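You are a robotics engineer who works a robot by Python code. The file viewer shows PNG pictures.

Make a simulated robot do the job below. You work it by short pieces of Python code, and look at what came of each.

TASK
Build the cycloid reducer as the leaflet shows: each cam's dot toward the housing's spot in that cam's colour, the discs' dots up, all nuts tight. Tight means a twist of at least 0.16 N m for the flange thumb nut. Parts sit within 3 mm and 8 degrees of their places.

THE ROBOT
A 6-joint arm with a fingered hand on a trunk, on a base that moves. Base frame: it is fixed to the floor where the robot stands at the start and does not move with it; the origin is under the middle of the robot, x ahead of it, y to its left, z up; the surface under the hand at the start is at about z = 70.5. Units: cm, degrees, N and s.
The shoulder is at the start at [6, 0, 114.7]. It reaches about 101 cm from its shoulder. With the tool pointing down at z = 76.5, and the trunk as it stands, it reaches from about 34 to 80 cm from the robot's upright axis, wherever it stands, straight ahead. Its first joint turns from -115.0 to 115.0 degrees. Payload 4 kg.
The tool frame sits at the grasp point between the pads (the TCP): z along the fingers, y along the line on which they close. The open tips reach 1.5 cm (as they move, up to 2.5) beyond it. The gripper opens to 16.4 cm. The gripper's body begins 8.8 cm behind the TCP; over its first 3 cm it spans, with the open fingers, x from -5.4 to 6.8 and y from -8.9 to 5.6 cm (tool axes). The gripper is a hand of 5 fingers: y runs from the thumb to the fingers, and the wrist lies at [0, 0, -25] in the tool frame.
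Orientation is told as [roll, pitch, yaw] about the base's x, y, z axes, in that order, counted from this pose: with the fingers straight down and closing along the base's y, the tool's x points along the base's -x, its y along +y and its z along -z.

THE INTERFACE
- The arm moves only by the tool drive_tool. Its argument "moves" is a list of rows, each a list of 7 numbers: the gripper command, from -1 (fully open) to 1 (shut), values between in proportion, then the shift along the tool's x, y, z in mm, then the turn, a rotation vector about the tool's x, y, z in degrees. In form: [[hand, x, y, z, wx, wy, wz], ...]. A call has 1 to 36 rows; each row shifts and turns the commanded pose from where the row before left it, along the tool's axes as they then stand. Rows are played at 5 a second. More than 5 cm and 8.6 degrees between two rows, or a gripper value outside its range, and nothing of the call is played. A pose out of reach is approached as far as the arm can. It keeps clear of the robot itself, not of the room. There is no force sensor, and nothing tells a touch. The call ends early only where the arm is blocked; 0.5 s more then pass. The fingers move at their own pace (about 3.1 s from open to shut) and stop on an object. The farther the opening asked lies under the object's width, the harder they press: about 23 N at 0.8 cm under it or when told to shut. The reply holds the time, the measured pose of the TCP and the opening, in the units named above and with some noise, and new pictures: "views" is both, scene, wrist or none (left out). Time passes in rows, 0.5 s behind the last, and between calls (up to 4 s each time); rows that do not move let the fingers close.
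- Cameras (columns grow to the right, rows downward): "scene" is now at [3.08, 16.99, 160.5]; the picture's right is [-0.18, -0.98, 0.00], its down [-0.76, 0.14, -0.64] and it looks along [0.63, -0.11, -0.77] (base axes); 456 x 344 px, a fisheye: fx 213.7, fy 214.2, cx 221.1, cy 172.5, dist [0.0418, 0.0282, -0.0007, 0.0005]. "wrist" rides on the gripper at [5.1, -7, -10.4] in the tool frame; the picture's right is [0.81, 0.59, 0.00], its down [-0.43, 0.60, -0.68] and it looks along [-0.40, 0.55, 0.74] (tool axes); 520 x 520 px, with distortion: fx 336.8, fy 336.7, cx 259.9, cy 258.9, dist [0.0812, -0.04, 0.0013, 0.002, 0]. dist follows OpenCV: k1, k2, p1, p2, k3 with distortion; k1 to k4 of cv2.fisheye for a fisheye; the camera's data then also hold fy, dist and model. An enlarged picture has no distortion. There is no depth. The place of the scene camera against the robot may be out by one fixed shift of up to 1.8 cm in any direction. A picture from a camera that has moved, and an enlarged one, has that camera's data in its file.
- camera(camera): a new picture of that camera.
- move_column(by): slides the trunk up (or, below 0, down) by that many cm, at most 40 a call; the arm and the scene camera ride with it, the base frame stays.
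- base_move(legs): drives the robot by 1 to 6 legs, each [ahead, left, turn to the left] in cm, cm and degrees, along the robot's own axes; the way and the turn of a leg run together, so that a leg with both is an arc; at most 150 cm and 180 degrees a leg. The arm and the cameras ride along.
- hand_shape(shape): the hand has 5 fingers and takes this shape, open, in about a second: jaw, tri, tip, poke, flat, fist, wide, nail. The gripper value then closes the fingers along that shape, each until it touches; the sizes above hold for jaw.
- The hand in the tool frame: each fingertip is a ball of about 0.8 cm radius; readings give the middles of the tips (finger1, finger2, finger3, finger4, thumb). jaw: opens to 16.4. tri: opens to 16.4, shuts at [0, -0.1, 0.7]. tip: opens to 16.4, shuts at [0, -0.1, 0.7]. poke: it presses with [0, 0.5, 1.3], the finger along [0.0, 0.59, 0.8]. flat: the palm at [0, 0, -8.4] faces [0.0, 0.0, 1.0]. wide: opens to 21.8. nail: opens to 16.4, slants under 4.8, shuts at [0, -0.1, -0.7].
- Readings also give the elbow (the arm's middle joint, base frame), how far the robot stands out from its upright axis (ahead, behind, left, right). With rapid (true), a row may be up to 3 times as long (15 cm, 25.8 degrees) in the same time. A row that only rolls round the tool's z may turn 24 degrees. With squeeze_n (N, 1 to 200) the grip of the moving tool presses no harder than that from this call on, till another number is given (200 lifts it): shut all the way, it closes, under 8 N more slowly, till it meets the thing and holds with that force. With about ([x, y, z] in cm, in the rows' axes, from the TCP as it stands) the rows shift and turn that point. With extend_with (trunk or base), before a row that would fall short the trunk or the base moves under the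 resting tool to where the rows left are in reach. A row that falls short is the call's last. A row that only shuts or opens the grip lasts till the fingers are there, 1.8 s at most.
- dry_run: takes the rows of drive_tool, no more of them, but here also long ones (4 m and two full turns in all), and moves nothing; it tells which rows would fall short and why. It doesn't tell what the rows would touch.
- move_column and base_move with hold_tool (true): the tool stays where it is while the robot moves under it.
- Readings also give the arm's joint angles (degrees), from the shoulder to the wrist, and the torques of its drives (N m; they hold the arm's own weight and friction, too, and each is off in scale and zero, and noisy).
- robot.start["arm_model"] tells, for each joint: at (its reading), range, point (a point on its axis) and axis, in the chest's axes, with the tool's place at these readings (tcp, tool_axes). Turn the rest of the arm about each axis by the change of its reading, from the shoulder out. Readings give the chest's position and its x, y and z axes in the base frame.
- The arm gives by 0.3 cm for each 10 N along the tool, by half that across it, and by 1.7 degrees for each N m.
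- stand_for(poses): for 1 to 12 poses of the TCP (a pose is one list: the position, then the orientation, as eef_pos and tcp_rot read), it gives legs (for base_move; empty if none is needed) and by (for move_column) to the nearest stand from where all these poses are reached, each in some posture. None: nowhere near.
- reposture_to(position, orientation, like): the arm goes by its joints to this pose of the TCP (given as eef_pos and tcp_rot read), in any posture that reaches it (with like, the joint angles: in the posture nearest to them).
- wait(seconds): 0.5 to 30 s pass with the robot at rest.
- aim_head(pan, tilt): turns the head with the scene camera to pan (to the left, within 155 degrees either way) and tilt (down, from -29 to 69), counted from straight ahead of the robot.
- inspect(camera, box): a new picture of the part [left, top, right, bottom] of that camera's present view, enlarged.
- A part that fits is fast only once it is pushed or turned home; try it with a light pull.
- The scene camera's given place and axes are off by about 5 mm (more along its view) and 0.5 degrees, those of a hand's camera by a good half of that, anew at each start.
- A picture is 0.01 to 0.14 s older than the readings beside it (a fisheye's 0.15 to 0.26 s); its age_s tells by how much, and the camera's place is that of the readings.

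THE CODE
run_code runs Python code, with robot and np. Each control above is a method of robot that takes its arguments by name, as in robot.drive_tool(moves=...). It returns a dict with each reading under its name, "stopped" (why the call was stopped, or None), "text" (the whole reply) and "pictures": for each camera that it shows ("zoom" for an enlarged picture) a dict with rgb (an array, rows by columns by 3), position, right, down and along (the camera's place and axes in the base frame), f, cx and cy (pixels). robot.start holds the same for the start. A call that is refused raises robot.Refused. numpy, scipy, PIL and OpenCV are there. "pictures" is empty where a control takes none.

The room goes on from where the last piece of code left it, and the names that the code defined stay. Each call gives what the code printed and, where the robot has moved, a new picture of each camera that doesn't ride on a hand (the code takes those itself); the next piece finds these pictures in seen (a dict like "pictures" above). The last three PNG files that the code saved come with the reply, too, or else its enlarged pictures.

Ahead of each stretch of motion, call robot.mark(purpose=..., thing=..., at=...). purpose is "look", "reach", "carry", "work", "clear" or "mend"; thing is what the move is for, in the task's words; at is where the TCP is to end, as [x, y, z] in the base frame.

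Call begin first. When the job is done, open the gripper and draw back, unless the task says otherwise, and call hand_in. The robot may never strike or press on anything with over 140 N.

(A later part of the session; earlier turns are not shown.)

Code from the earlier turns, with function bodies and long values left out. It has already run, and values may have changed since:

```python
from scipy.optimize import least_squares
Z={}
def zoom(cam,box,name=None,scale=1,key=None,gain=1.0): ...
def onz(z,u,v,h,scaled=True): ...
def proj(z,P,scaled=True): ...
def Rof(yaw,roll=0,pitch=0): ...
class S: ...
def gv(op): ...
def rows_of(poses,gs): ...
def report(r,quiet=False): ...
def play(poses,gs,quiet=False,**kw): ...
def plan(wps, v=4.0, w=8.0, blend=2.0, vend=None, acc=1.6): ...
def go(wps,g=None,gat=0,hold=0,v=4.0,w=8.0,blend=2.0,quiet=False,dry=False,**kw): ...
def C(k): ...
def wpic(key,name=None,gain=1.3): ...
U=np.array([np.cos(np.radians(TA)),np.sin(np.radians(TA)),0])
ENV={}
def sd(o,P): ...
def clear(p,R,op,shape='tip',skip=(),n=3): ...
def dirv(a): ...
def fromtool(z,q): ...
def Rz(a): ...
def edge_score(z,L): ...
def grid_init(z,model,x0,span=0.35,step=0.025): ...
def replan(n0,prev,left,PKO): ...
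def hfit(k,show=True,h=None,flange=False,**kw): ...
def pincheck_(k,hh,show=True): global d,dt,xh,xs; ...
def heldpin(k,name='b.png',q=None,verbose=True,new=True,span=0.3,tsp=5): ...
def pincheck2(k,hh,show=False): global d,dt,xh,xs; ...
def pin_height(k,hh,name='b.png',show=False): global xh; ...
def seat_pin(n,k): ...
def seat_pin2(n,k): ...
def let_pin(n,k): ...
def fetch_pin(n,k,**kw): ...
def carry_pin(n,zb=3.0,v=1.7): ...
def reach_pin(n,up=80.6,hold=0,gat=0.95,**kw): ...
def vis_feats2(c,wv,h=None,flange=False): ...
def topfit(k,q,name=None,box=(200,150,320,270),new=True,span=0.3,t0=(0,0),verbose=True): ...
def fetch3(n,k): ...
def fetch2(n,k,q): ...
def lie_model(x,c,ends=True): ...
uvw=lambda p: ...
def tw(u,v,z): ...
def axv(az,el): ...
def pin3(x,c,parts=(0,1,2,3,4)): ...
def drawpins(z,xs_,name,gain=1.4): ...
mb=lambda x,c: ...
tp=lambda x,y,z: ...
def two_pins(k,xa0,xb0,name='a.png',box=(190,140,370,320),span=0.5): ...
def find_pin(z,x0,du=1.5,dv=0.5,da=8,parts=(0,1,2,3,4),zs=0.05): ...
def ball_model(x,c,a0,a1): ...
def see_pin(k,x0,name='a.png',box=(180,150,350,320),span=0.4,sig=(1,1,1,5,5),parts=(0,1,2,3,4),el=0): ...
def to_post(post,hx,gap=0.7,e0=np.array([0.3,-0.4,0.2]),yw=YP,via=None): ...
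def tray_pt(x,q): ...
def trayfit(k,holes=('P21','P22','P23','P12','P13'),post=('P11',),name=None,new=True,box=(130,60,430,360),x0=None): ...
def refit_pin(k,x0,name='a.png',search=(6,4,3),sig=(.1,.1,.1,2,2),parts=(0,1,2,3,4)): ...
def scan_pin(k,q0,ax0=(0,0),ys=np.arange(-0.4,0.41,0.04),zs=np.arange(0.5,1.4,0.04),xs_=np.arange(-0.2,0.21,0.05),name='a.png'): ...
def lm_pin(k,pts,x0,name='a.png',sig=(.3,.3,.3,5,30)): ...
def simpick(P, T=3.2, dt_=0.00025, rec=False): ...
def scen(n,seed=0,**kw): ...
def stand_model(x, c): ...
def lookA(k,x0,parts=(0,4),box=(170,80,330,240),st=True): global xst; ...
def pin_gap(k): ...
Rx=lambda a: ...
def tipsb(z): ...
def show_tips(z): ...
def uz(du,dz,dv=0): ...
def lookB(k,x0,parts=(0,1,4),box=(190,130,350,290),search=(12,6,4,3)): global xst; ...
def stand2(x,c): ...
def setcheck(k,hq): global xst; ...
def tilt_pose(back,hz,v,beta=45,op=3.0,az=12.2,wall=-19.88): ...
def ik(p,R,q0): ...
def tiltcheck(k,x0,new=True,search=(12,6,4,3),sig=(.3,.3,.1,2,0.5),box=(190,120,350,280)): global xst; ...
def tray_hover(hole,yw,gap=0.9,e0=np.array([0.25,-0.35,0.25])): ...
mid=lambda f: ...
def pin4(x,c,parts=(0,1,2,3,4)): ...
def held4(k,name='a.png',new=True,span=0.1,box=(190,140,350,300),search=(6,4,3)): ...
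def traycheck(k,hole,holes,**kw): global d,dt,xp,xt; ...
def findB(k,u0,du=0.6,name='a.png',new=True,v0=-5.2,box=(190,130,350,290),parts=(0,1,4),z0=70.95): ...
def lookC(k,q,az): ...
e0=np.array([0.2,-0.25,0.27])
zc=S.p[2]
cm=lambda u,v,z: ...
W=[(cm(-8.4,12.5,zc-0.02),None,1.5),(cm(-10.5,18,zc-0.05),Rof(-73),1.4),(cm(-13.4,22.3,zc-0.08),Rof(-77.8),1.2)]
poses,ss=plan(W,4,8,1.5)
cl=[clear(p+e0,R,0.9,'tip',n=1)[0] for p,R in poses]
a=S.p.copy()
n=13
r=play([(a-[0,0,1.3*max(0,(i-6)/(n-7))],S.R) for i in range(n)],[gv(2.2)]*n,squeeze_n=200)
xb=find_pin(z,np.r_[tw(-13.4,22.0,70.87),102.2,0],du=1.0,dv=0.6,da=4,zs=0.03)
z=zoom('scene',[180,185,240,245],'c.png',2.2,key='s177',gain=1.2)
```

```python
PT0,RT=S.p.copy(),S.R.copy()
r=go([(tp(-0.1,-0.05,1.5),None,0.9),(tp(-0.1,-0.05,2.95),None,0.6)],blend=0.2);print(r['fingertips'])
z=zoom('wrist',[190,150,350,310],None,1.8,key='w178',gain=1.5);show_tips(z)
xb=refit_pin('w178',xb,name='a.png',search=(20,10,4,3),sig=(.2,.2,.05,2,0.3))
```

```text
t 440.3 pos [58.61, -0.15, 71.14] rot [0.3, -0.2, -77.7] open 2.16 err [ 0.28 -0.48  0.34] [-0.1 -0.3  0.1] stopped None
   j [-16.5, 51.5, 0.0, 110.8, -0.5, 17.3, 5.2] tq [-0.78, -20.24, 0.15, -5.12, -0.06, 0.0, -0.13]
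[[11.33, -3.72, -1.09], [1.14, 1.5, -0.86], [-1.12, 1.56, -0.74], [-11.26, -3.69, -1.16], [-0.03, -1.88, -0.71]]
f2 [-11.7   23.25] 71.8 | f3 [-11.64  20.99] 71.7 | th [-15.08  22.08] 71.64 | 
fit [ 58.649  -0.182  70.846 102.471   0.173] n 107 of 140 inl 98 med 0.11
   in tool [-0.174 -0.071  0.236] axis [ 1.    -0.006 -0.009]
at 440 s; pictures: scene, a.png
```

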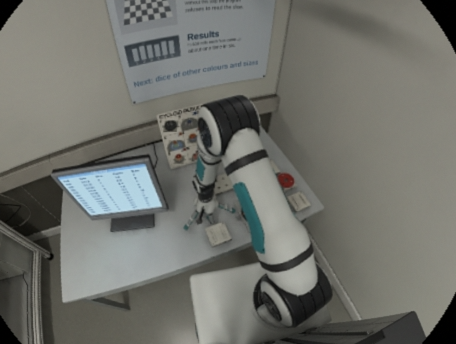

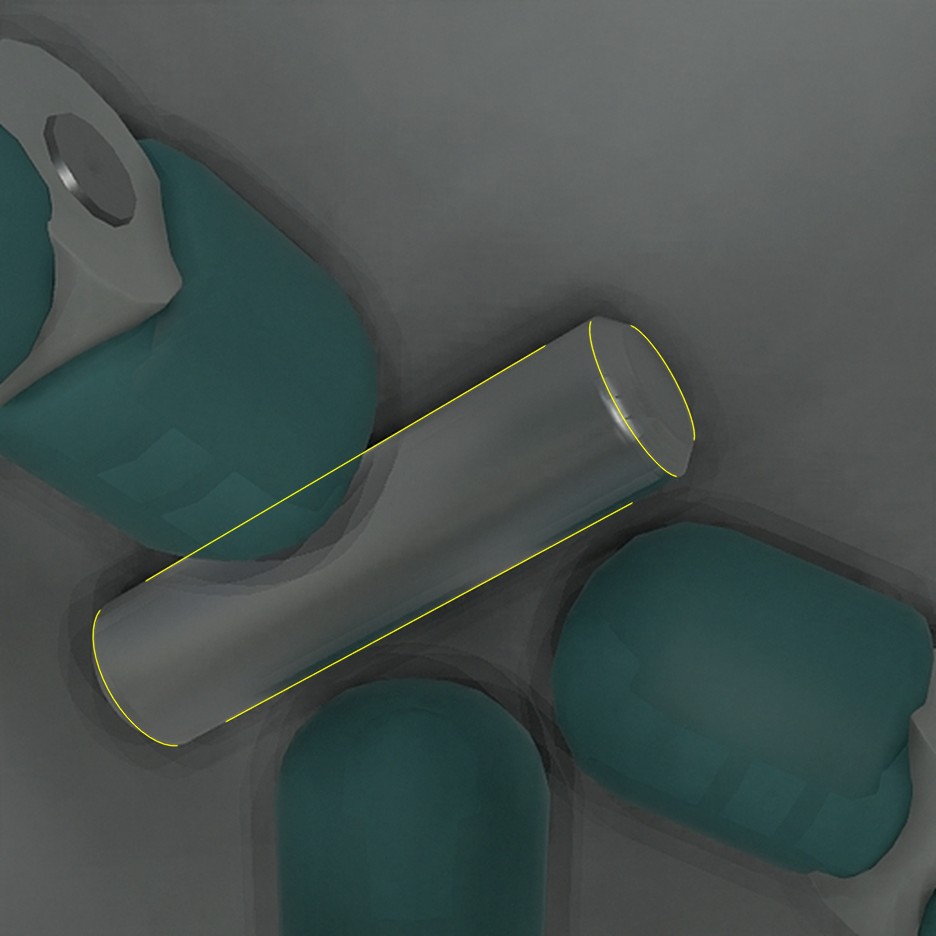

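```python
PT0,RT=S.p.copy(),S.R.copy()
r=play([(tp(0.1,0,0.3),RT),(tp(0.15,0,0.55),RT)],[S.g]*2);print(r['fingertips'])
z=zoom('wrist',[190,150,350,310],None,1.8,key='w179',gain=1.5);show_tips(z)
xb=refit_pin('w179',xb,name='a.png',search=(20,10,4,3),sig=(.2,.2,.05,2,0.3))
```

```text
t 441.2 pos [58.7, 0.23, 70.54] rot [0.3, -0.2, -77.7] open 2.17 err [ 0.4  -0.25  0.29] [-0.1 -0.3  0.1] stopped None
   j [-16.7, 52.3, 0.0, 110.2, -0.5, 17.0, 5.4] tq [-1.5, -21.07, 0.32, -4.62, 0.05, -0.02, -0.11]
[[11.33, -3.72, -1.09], [1.14, 1.5, -0.86], [-1.12, 1.56, -0.74], [-11.26, -3.69, -1.16], [-0.03, -1.88, -0.71]]
f2 [-11.66  23.28] 71.34 | f3 [-11.6   21.02] 71.24 | th [-15.04  22.11] 71.19 | 
fit [ 58.654  -0.328  70.914 102.503   0.131] n 104 of 140 inl 95 med 0.09
   in tool [-0.35  -0.135 -0.288] axis [ 1.    -0.006 -0.009]
at 441 s; pictures: scene, a.png
```

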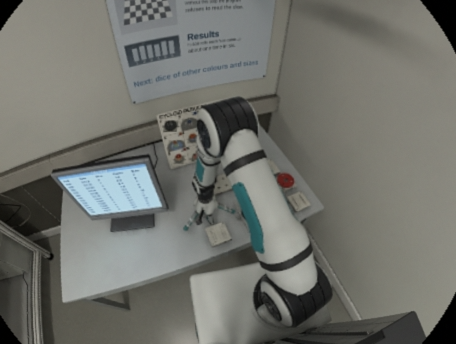

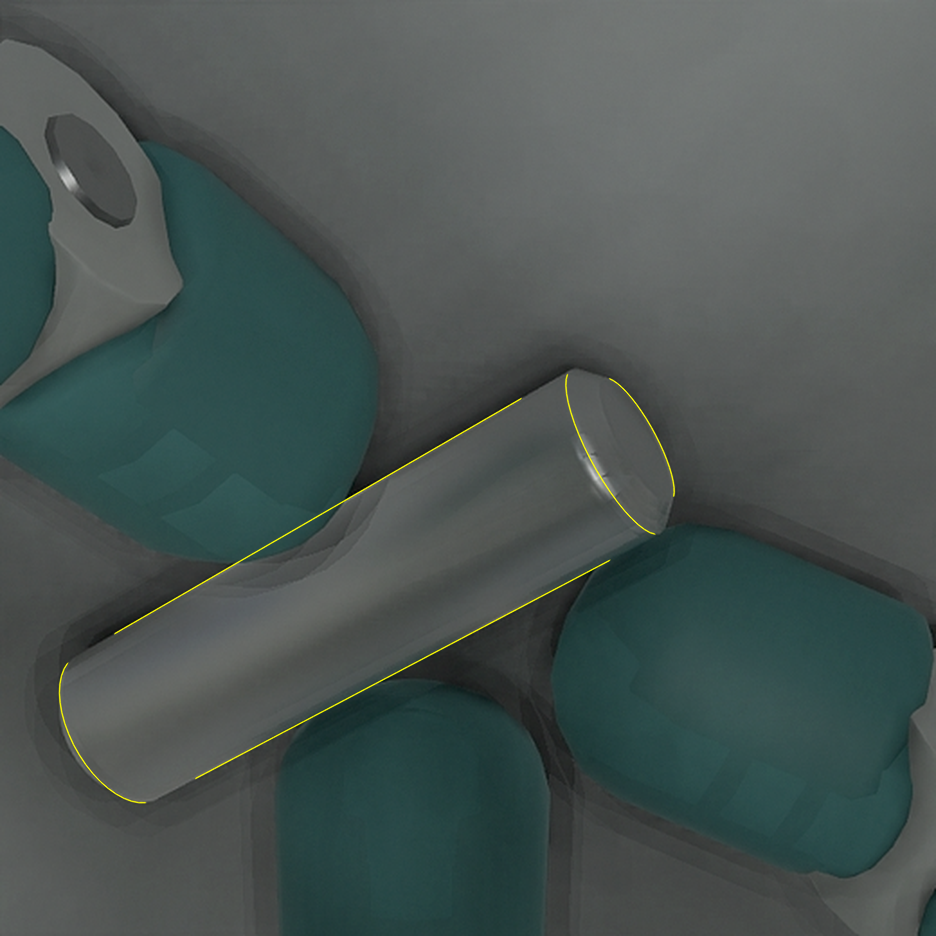

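```python
PT0,RT=S.p.copy(),S.R.copy()
r=play([(tp(0,-0.05,0.2),RT),(tp(0,-0.05,0.33),RT)]+[(tp(0,-0.05,0.33),RT)]*4,[S.g]*2+[1.0]*4,squeeze_n=5);print(r['fingertips'])
z=zoom('wrist',[190,150,350,310],'b.png',1.8,key='w180',gain=1.5);show_tips(z)
xb=refit_pin('w180',xb,name='a.png',search=(20,10,4,3),sig=(.2,.2,.1,2,0.5))
```

```text
t 442.9 pos [58.61, 0.19, 70.46] rot [0.3, -0.1, -77.7] open 1.27 err [ 0.36 -0.28  0.54] [-0.  -0.3  0.1] stopped None
   j [-16.8, 52.6, 0.0, 110.1, -0.4, 16.9, 5.3] tq [-1.46, -17.62, 0.21, -4.18, 0.11, -0.01, -0.14]
[[10.88, -3.55, -0.8], [0.65, 1.11, -0.87], [-0.82, 1.05, -0.81], [-10.79, -3.44, -0.75], [0.06, -1.33, -0.82]]
f2 [-11.96  22.8 ] 71.19 | f3 [-12.02  21.33] 71.14 | th [-14.4   22.21] 71.13 | 
fit [ 58.816  -0.322  70.88  101.756   0.235] n 76 of 140 inl 63 med 0.13
   in tool [-0.387 -0.064 -0.423] axis [ 1.     0.009 -0.011]
at 443 s; pictures: scene, b.png, a.png
```

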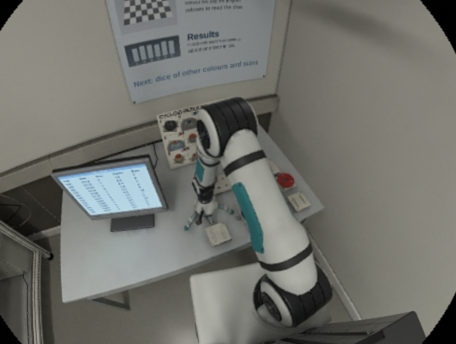

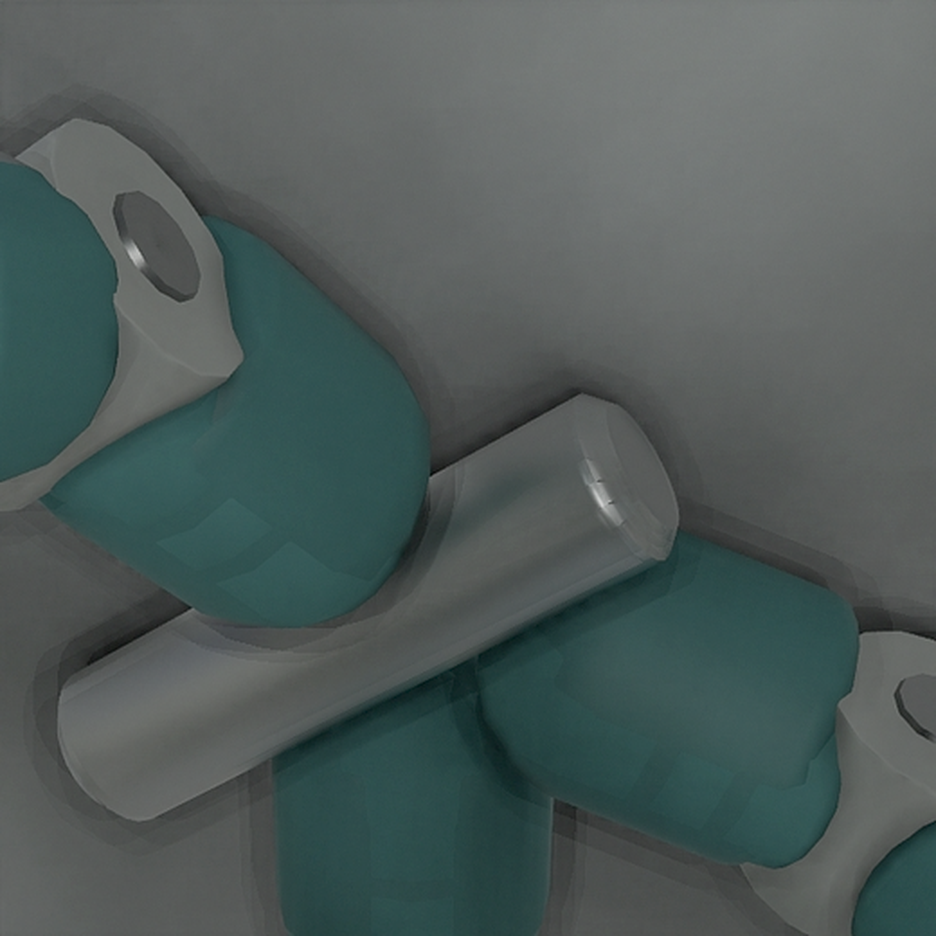

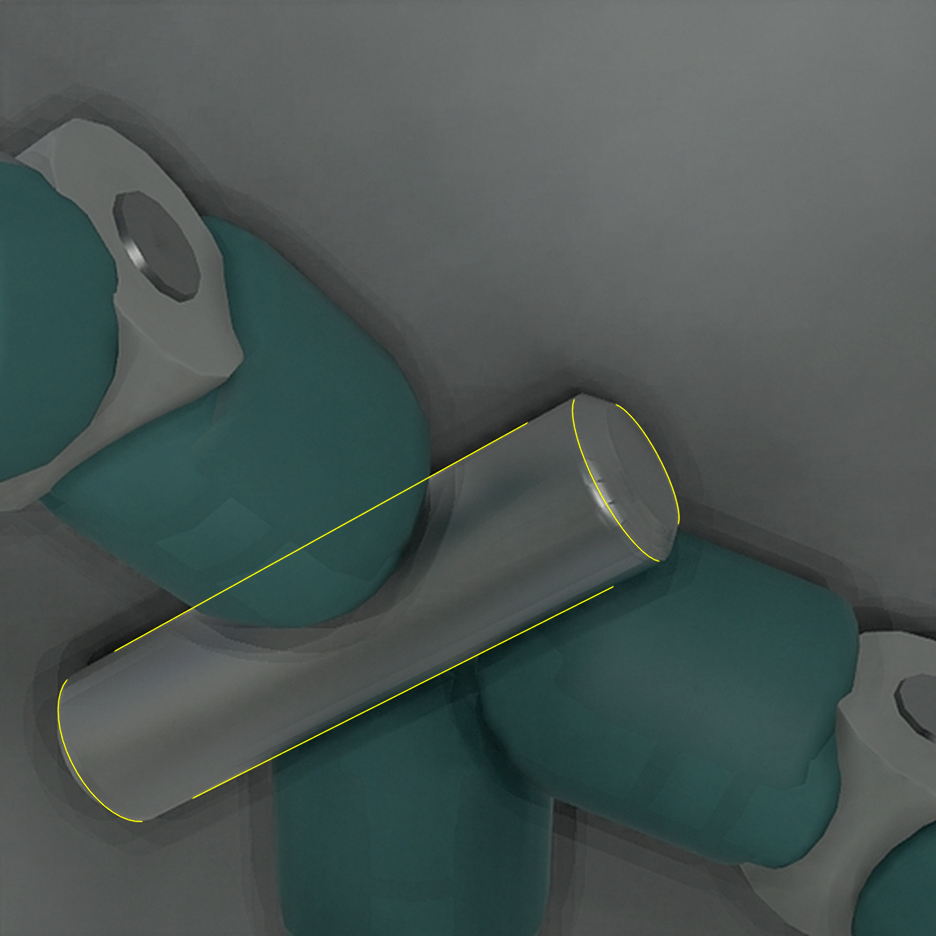

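```python
a=S.p.copy()
r=play([(a+[0,0,0.5],RT),(a+[0,0,1.1],RT)],[1.0]*2);print(r['fingertips'])
z=zoom('wrist',[190,150,350,310],None,1.8,key='w181',gain=1.5)
xb=refit_pin('w181',np.r_[fromtool(z,[-0.387,-0.064,-0.42]),101.8,0],name='a.png',search=(10,4,3),sig=(.1,.1,.1,2,1))
```

```text
t 443.8 pos [58.58, 0.14, 71.22] rot [0.3, -0.2, -77.7] open 1.18 err [ 0.33 -0.33  0.2 ] [-0.1 -0.3  0.1] stopped None
   j [-16.8, 51.2, 0.0, 111.0, -0.4, 17.4, 5.4] tq [-0.89, -20.78, 0.13, -4.65, 0.07, -0.03, -0.12]
[[10.02, -3.17, 0.01], [0.79, 1.06, -0.81], [-0.82, 1.05, -0.81], [-9.97, -3.13, 0.0], [0.06, -1.33, -0.82]]
fit [ 58.568  -0.302  71.691 101.667   0.713] n 72 of 140 inl 63 med 0.08
   in tool [-0.377 -0.051 -0.341] axis [ 1.     0.009 -0.019]
at 444 s; pictures: scene, a.png
```

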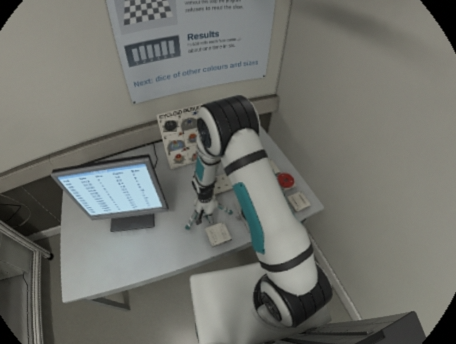

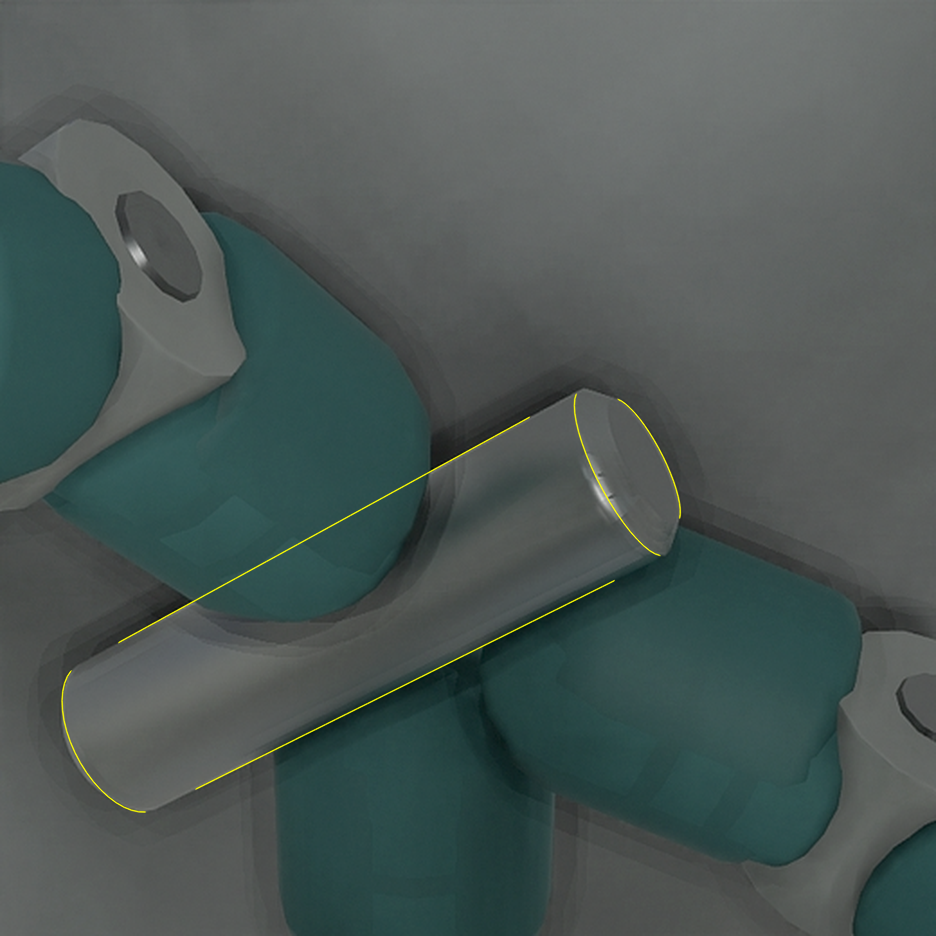

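```python
Rn=Rof(-167.8);hq=np.array([-0.377,-0.05,-0.33]);e0=np.array([0.27,-0.3,0.3])
tg=tw(-20.35,21.95,72.6+1.3)-Rn@hq-e0;print(tg+e0)
robot.mark(purpose='mend',thing='ring pin',at=list(tg+e0-[0,0,1.3]))
a=S.p.copy();zt=74.45-0.25
W=[(np.r_[a[:2],73.0],Rof(-85),0.8),(np.r_[(a-1.0*U)[:2],zt],Rof(-105),0.9),(np.r_[tg[:2],zt],Rn,0.9),(tg,None,0.4)]
poses,ss=plan(W,4,8,0.4)
def idle_clear(p,R):
    P=np.array([[s*x,y,z] for s in(1,-1) for x,y,z in((9,-2.9,0.64),(10,-3.1,0.14))])@R.T+p
    return min((sd(o,P).min()-0.95,k) for k,o in ENV.items())
print(len(poses),[(round(c[0],1),c[1]) for c in (idle_clear(p+e0,R) for p,R in poses)])
```

```text
[52.216 -1.587 73.57 ]
16 [(np.float64(3.4), 'plate'), (np.float64(3.3), 'bstand'), (np.float64(2.7), 'bstand'), (np.float64(1.7), 'bstand'), (np.float64(1.3), 'bstand'), (np.float64(1.0), 'bstand'), (np.float64(0.9), 'bstand'), (np.float64(0.5), 'rail2'), (np.float64(0.4), 'rail2'), (np.float64(0.8), 'rail2'), (np.float64(0.9), 'bstand'), (np.float64(0.7), 'rail1'), (np.float64(0.9), 'bstand'), (np.float64(0.7), 'bstand'), (np.float64(0.4), 'bstand'), (np.float64(0.0), 'bstand')]
at 444 s; pictures: none, as the robot has not moved
```

```python
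r=go(W,blend=0.4,w=8);print(r['fingertips'])
xst=np.array([-19.86,25.6,72.03,12.2]);xb=setcheck('w182',hq)
```

```text
t 447.4 pos [52.11, -1.5, 73.59] rot [0.0, 0.2, -167.9] open 1.17 err [ 0.16 -0.21  0.32] [ 0.  -0.2 -0.1] stopped None
   j [-17.1, 43.8, 0.0, 124.2, 0.3, 11.7, 95.1] tq [-1.65, -18.16, 0.24, -4.24, 0.05, -0.09, -0.08]
[[9.27, -3.07, 0.38], [0.79, 1.06, -0.81], [-0.82, 1.05, -0.81], [-9.71, -3.09, 0.2], [0.06, -1.33, -0.82]]
fit [-19.834  25.718  72.018  12.308] n 66 of 96 inl 58 med 0.23
fit [51.775 -1.56  73.87  12.084  1.462] n 75 of 140 inl 67 med 0.1
   in tool [-0.379 -0.042 -0.329] axis [ 1.    -0.002 -0.027]
pin [-20.4   22.02] 73.87 overhang 1.73 v from corner -3.7 gap 1.25
at 447 s; pictures: scene, b.png, a.png
```

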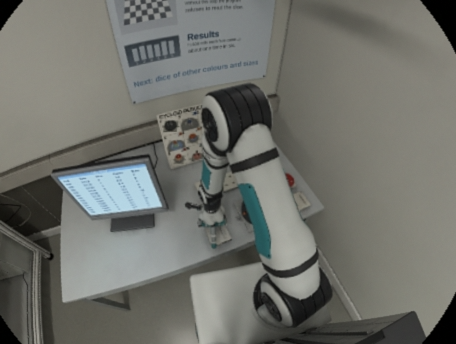

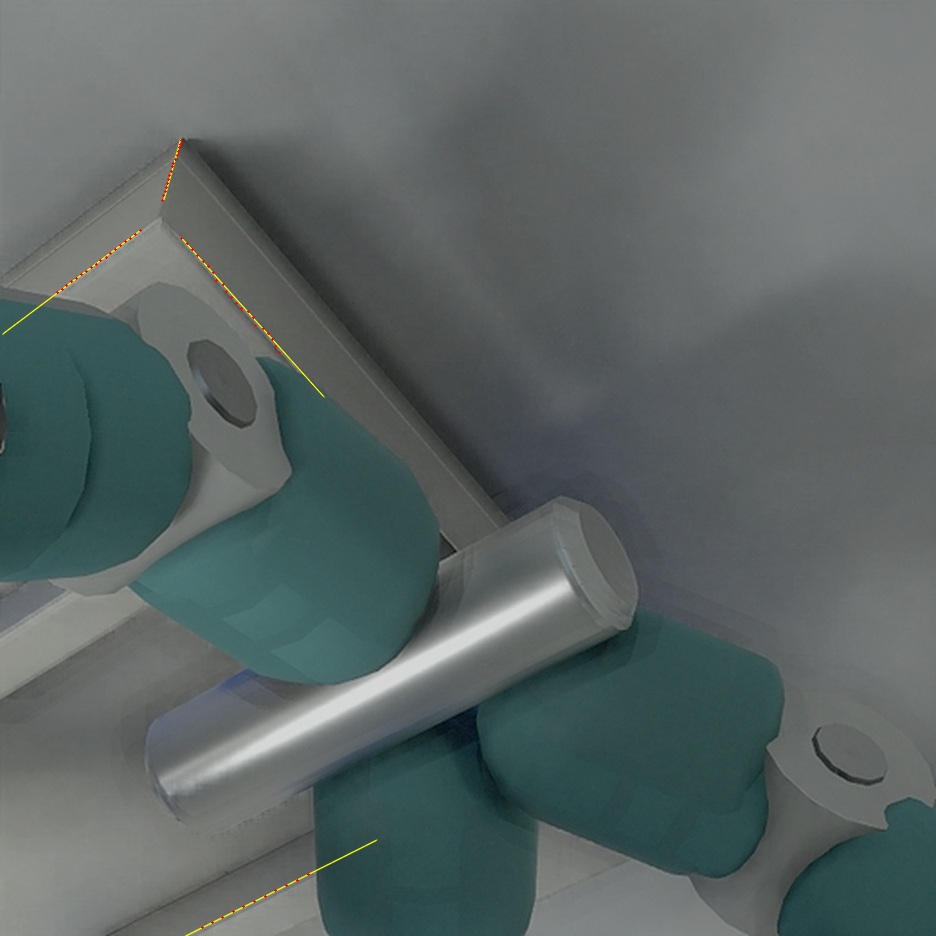

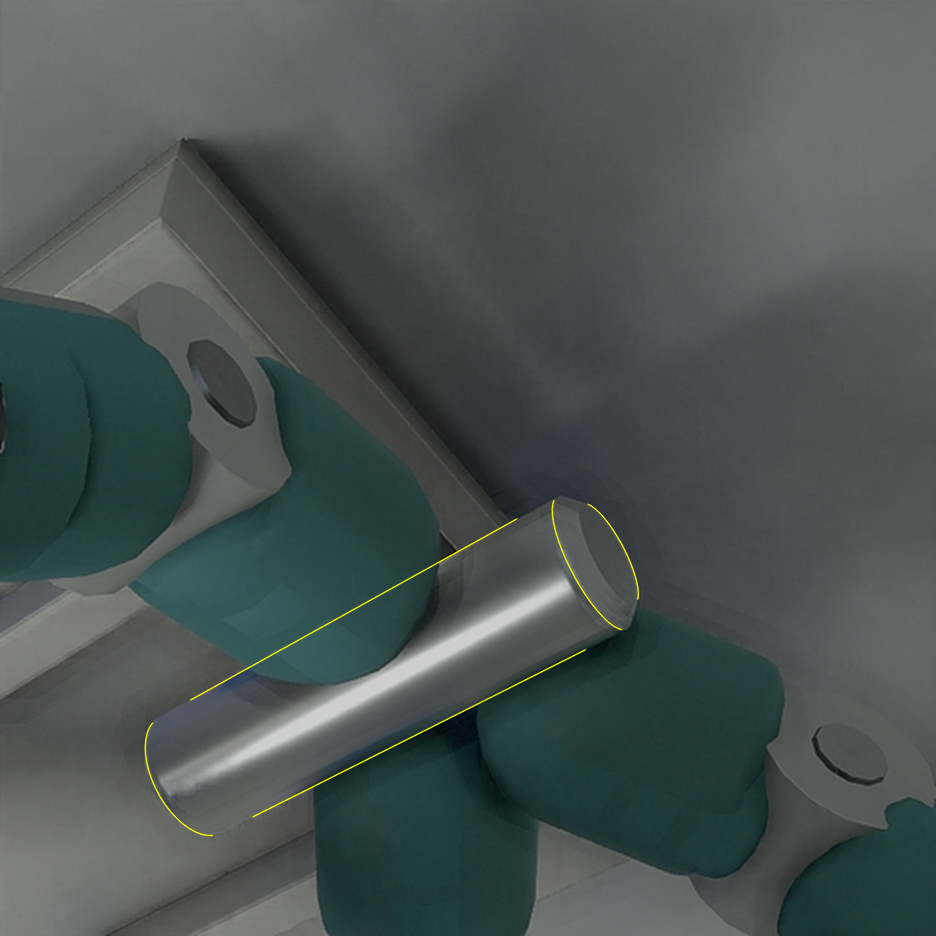

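```python
P0_=S.p.copy();RT=S.R.copy()
r=play([(uz(0.03,-0.35),RT),(uz(0.06,-0.75),RT),(uz(0.08,-1.1),RT),(uz(0.08,-1.28),RT)],[S.g]*4);print(r['fingertips'])
xb=setcheck('w183',hq)
```

```text
t 448.4 pos [52.15, -1.53, 72.38] rot [0.1, 0.0, -167.9] open 1.19 err [ 0.13 -0.26  0.39] [-0.1 -0.  -0.1] stopped None
   j [-17.1, 45.8, 0.0, 123.1, -0.2, 11.0, 95.7] tq [-1.73, -15.92, 0.19, -3.96, 0.11, -0.32, -0.12]
[[9.27, -3.07, 0.38], [0.79, 1.06, -0.81], [-0.71, 1.11, -0.85], [-9.77, -3.16, 0.08], [0.06, -1.33, -0.82]]
fit [-19.479  25.818  72.02    3.73 ] n 30 of 96 inl 18 med 0.72
fit [51.903 -1.593 72.863 12.217  0.98 ] n 81 of 140 inl 72 med 0.08
   in tool [-0.374 -0.043 -0.331] axis [ 1.    -0.004 -0.018]
pin [-20.28  21.96] 72.86 overhang 1.5 v from corner -3.86 gap 0.25
at 448 s; pictures: scene, b.png, a.png
```

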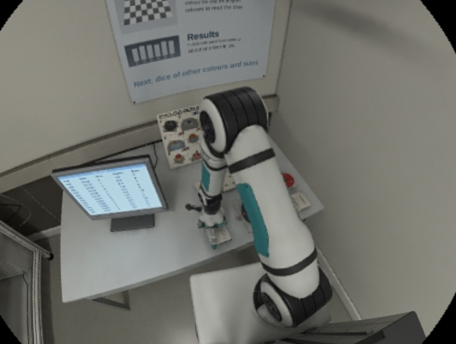

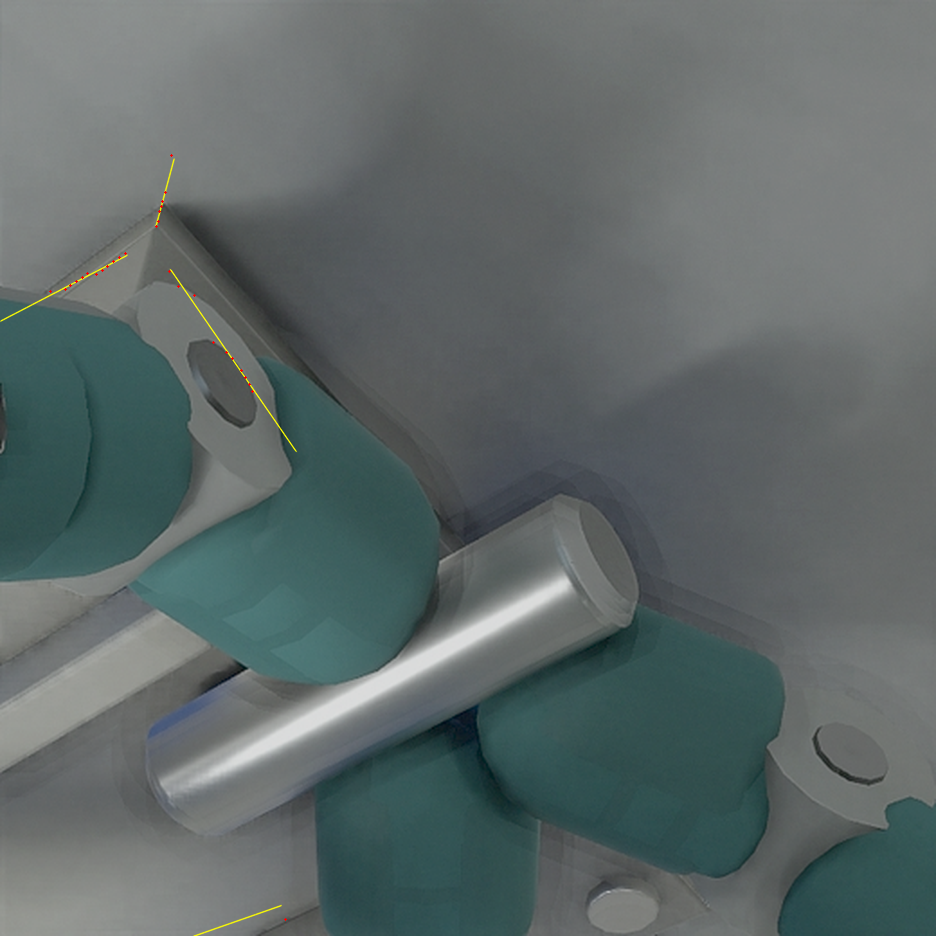

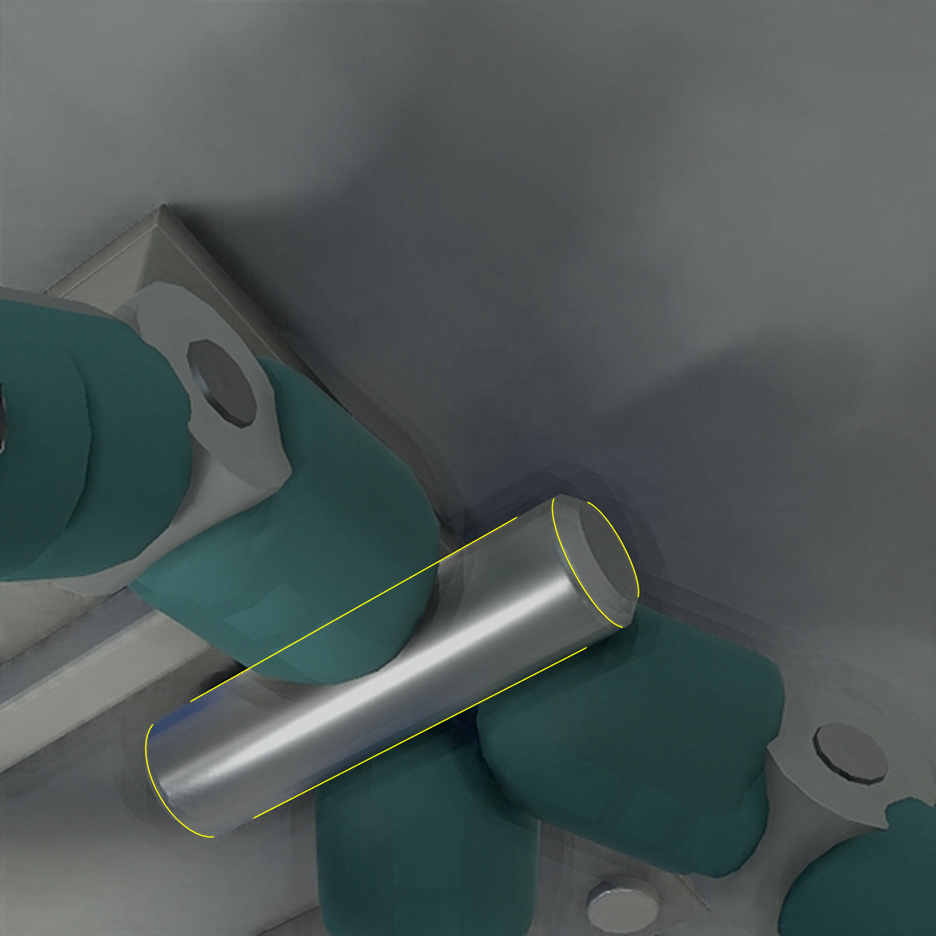

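```python
c=C('w182');x182=np.array([-19.834,25.718,72.018])
cor_=uvw(onz(c,183,139,72.018-1.52));print('foot corner rel',cor_-x182[:2])
c=C('w148');scr=uvw(onz(c,608,812,72.12+0.15))-[-19.84,25.67];print('screw rel',scr)
c=C('w183')
def f(x):
    return np.r_[proj(c,tw(x[0]+cor_[0]-x182[0],x[1]+cor_[1]-x182[1],x[2]-1.52))[0]-[163,205],proj(c,tw(x[0]+scr[0],x[1]+scr[1],x[2]+0.15))[0]-[623,905]]
so=least_squares(f,[-19.85,25.65,72.1]);print(so.x,so.fun)
u=uvw(xb[:3]);print('overhang',u[0]+2.3-so.x[0],'v',u[1]-so.x[1],'gap',xb[2]-0.597-so.x[2])
print('rail edge',uvw(onz(c,0,718,so.x[2]+0.5))-so.x[:2],uvw(onz(c,0,770,so.x[2]+0.5))-so.x[:2])
```

```text
foot corner rel [-0.026 -0.048]
screw rel [-0.68 -8.13]
[-19.81   25.617  72.131] [-0.829  0.548  1.047 -0.692]
overhang 1.829998380693926 v -3.656547959623797 gap 0.13551286828837306
rail edge [-3.66  -2.227] [-4.15  -2.697]
at 448 s; pictures: none, as the robot has not moved
```

```python
P0_=S.p.copy();RT=S.R.copy()
r=play([(uz(0.03,-0.17),RT),(uz(0.03,-0.17),RT),(uz(0.03,-0.15),RT)],[1.0,1.0,gv(2.0)]);print(r['fingertips'])
z=zoom('wrist',[170,110,370,310],None,1.8,key='w184',gain=1.5)
xb=refit_pin('w184',np.r_[xb[:2],72.7,12.2,0],name='a.png',search=(20,10,4,3),sig=(.2,.2,.1,2,0.5));print(uvw(xb[:3]))
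```

```text
t 450.2 pos [52.27, -1.38, 72.31] rot [0.3, -0.1, -167.9] open 2.14 err [ 0.22 -0.12  0.47] [-0.3  0.  -0.1] stopped None
   j [-17.2, 46.0, 0.0, 122.8, -1.3, 11.1, 96.8] tq [-0.29, -15.77, 0.24, -3.13, -0.11, 0.05, -0.12]
[[9.32, -2.95, 0.22], [1.02, 1.33, -0.77], [-0.88, 1.36, -1.0], [-9.84, -3.21, 0.03], [-0.05, -1.8, -0.78]]
fit [51.74  -1.698 72.271 -1.59  -7.62 ] n 93 of 140 inl 68 med 0.29
   in tool [-0.54   0.056  0.015] axis [0.964 0.232 0.131]
[-20.46  21.89]
at 450 s; pictures: scene, a.png
```

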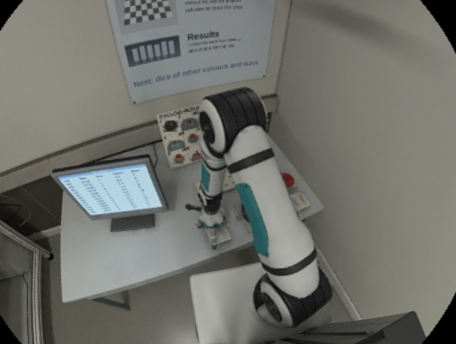

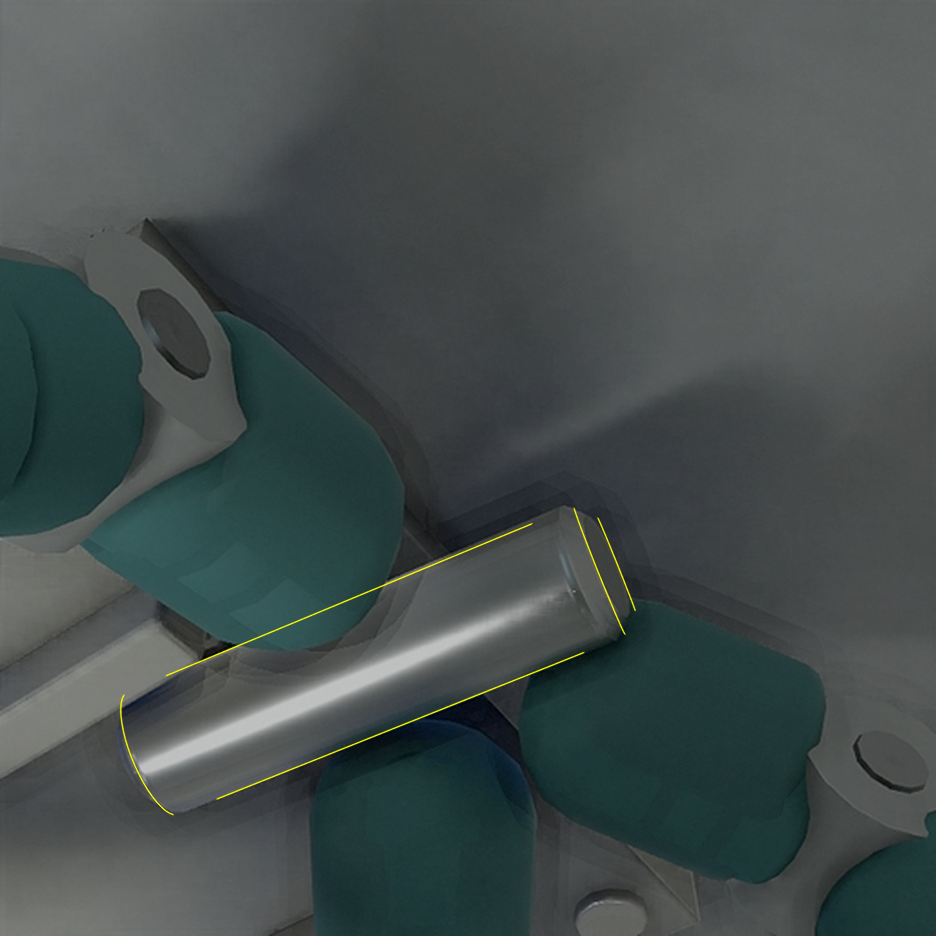

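```python
for el in (0,4):
    x=np.r_[xb[:2],72.65+0.1*el/4,6 if el==0 else 10,el];x=grid_init(Z['w184'],lambda x,c:pin3(x,c),x,0.4,0.04)
    x=refit_pin('w184',x,name='a.png' if el==0 else 'b.png',search=(6,4,3),sig=(.2,.2,.1,3,0.02));print(uvw(x[:3]),edge_score(Z['w184'],pin3(x,C('w184'))))
    if el==0:xb0=x
z=zoom('wrist',[230,190,330,290],'c.png',1.8,gain=1.5)
```

```text
fit [51.731 -1.579 72.416  4.701  0.001] n 105 of 140 inl 92 med 0.13
   in tool [-0.524 -0.062 -0.131] axis [ 0.992  0.126 -0.002]
[-20.45  22.01] 1459.3506850411713
fit [51.764 -1.504 72.506  7.914  3.999] n 94 of 140 inl 70 med 0.37
   in tool [-0.477 -0.128 -0.221] axis [ 0.995  0.071 -0.072]
[-20.4   22.08] 1353.0497417583606
at 450 s; pictures: a.png, b.png, c.png
```

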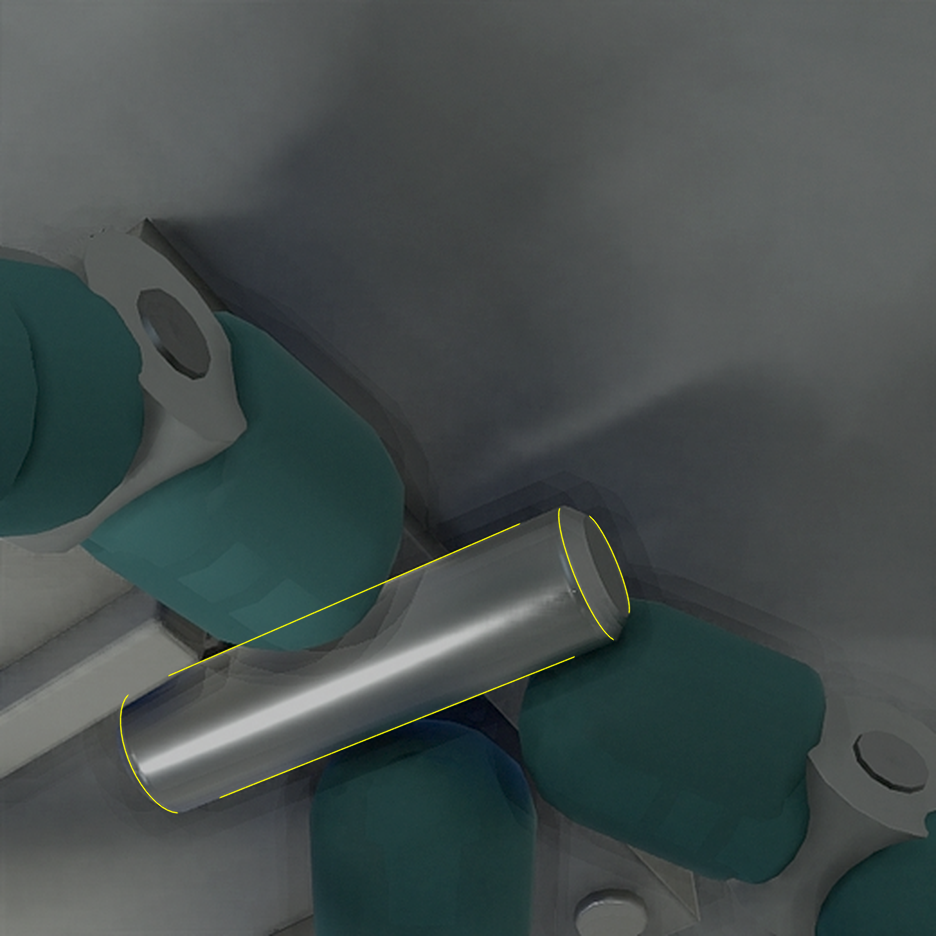

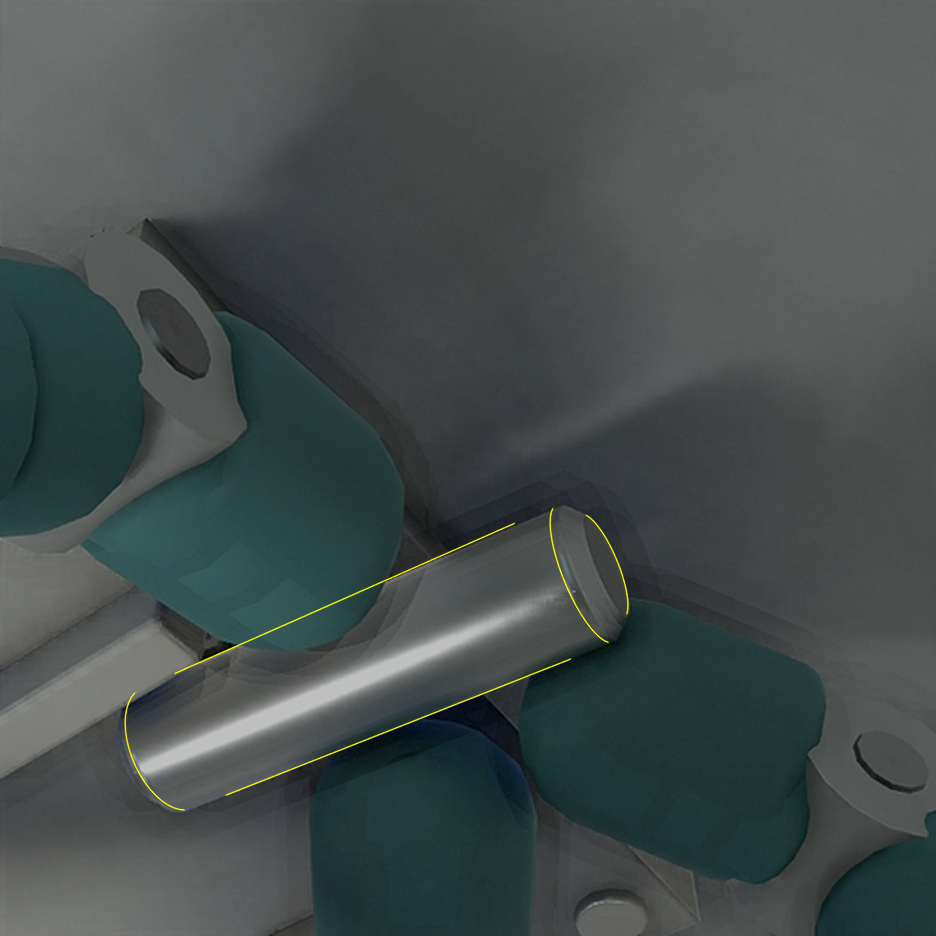

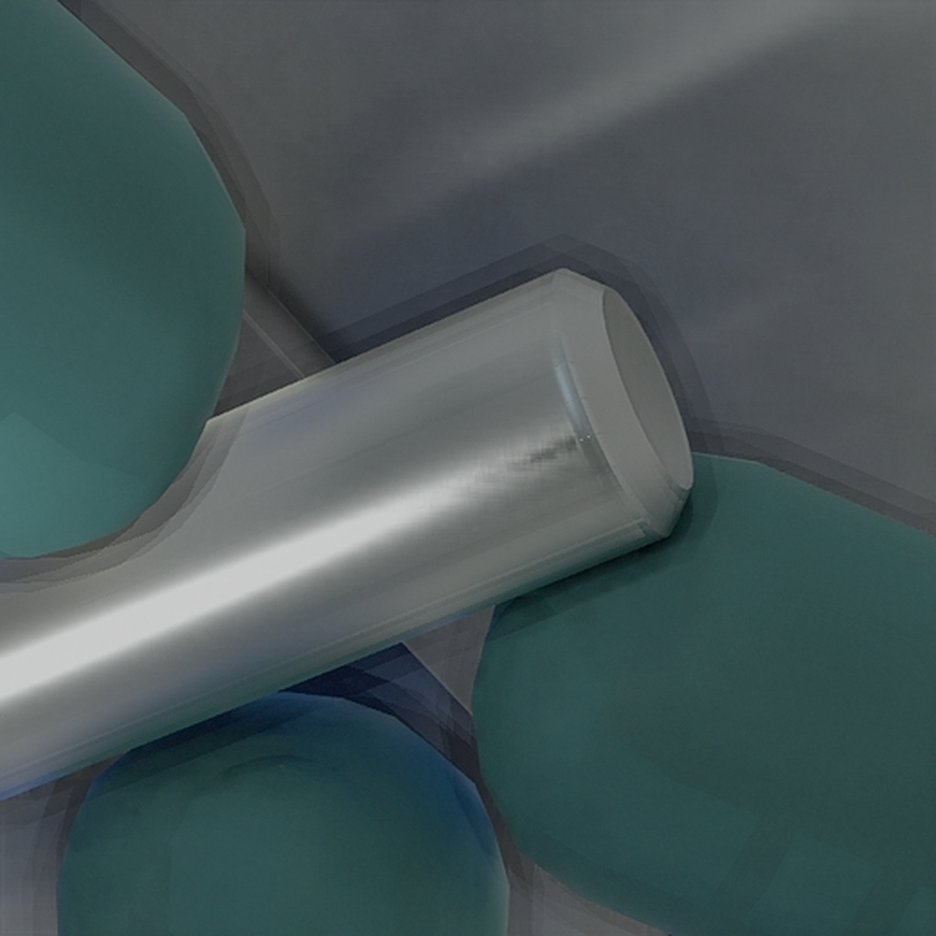

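```python
xb=xb0;a=S.p.copy();RT=S.R.copy()
r=play([(a+[0,0,0.2],RT),(a+[0,0,0.4],RT)],[gv(3.0)]*2,squeeze_n=200,quiet=True)
def tilt_pose2(xp,back,hz,beta=45,op=3.0):
    # back: distance of the low pair behind the pin's middle
    Rn=Rof(xp[3]-90)@Rx(beta);FM=np.array([0,(op/2+0.8)*0.809+0.05,0.82])
    return np.r_[(xp[:3]+back*dirv(xp[3]))[:2],72.5-hz]-Rn@FM,Rn
xq=xb.copy();xq[3]=6
tg,Rn=tilt_pose2(xq,3.7,0.7);e0=np.array([0.2,-0.3,0.3]);tg=tg-e0
robot.mark(purpose='mend',thing='ring pin',at=list(tilt_pose2(xq,1.8,1.0)[0]))
a=S.p.copy();hi=np.r_[tg[:2],78.4]
print(robot.dry_run(moves=rows_of([(a+[0,0,3],S.R),(hi,Rn),(tg,Rn)],[0.5]*3))['text'][:60])
r=go([(a+[0,0,1.2],None,0.7),(a+[0,0,3.2]+0.3*U,Rof(-160),1.6),(hi,Rn,2.0)],blend=0.5,w=8)
r=robot.hand_shape(shape='tip');report(r,True);S.g=-1
a=S.p.copy();fs=(0.02,0.06,0.12,0.19,0.27,0.35,0.44,0.53,0.62,0.71,0.8,0.89,0.96,1.0)
r=play([(a+(tg-a)*f,Rn) for f in fs],[gv(3.0)]*len(fs),squeeze_n=200);print(r['fingertips'])
xst=np.array([-19.9,25.63,72.0,12.2])
xb=tiltcheck('w185',np.r_[xb[:2],72.5,xb[3],0],search=(25,12,6,3),sig=(.3,.3,.1,3,0.3))
```

```text
every row is in reach
fingertips at the last pose, as now be
t 454.6 pos [54.52, -1.22, 78.58] rot [-45.1, -0.2, -83.7] open 3.01 err [ 0.08 -0.25  0.18] [-0.2  0.1  0.3] stopped None
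   j [-13.4, 62.7, 0.0, 82.5, 5.4, 79.6, 4.5] tq [-1.6, -24.8, -0.03, -6.59, 0.13, 1.18, -0.05]
t 461.5 pos [54.75, -1.32, 73.55] rot [-45.0, -0.2, -83.9] open 2.87 err [ 0.31 -0.35  0.12] [-0.2 -0.   0.1] stopped None
   j [-13.2, 69.4, 0.0, 77.8, 5.4, 77.4, 4.3] tq [-1.45, -24.47, 0.22, -6.26, 0.12, 1.02, -0.08]
[[11.06, -3.6, -0.97], [1.25, 1.8, 0.72], [-1.41, 1.73, 0.69], [-10.82, -3.43, -0.65], [0.02, -2.33, 0.67]]
f2 [-16.52  22.74] 71.57 | f3 [-16.82  20.1 ] 71.67 | th [-19.51  21.84] 74.55 | 
fit [-19.955  25.648  71.999  11.379] n 56 of 76 inl 53 med 0.38
fit [51.725 -1.553 72.383  4.741  0.009] n 98 of 140 inl 91 med 0.11
   in tool [ 0.156 -1.352  3.011] axis [-0.026  0.705 -0.709]
pin [-20.45  22.04] 72.38 overhang 1.81 | low pair: from wall 3.29 side -0.62 below axis 0.76
at 462 s; pictures: scene, b.png, a.png
```

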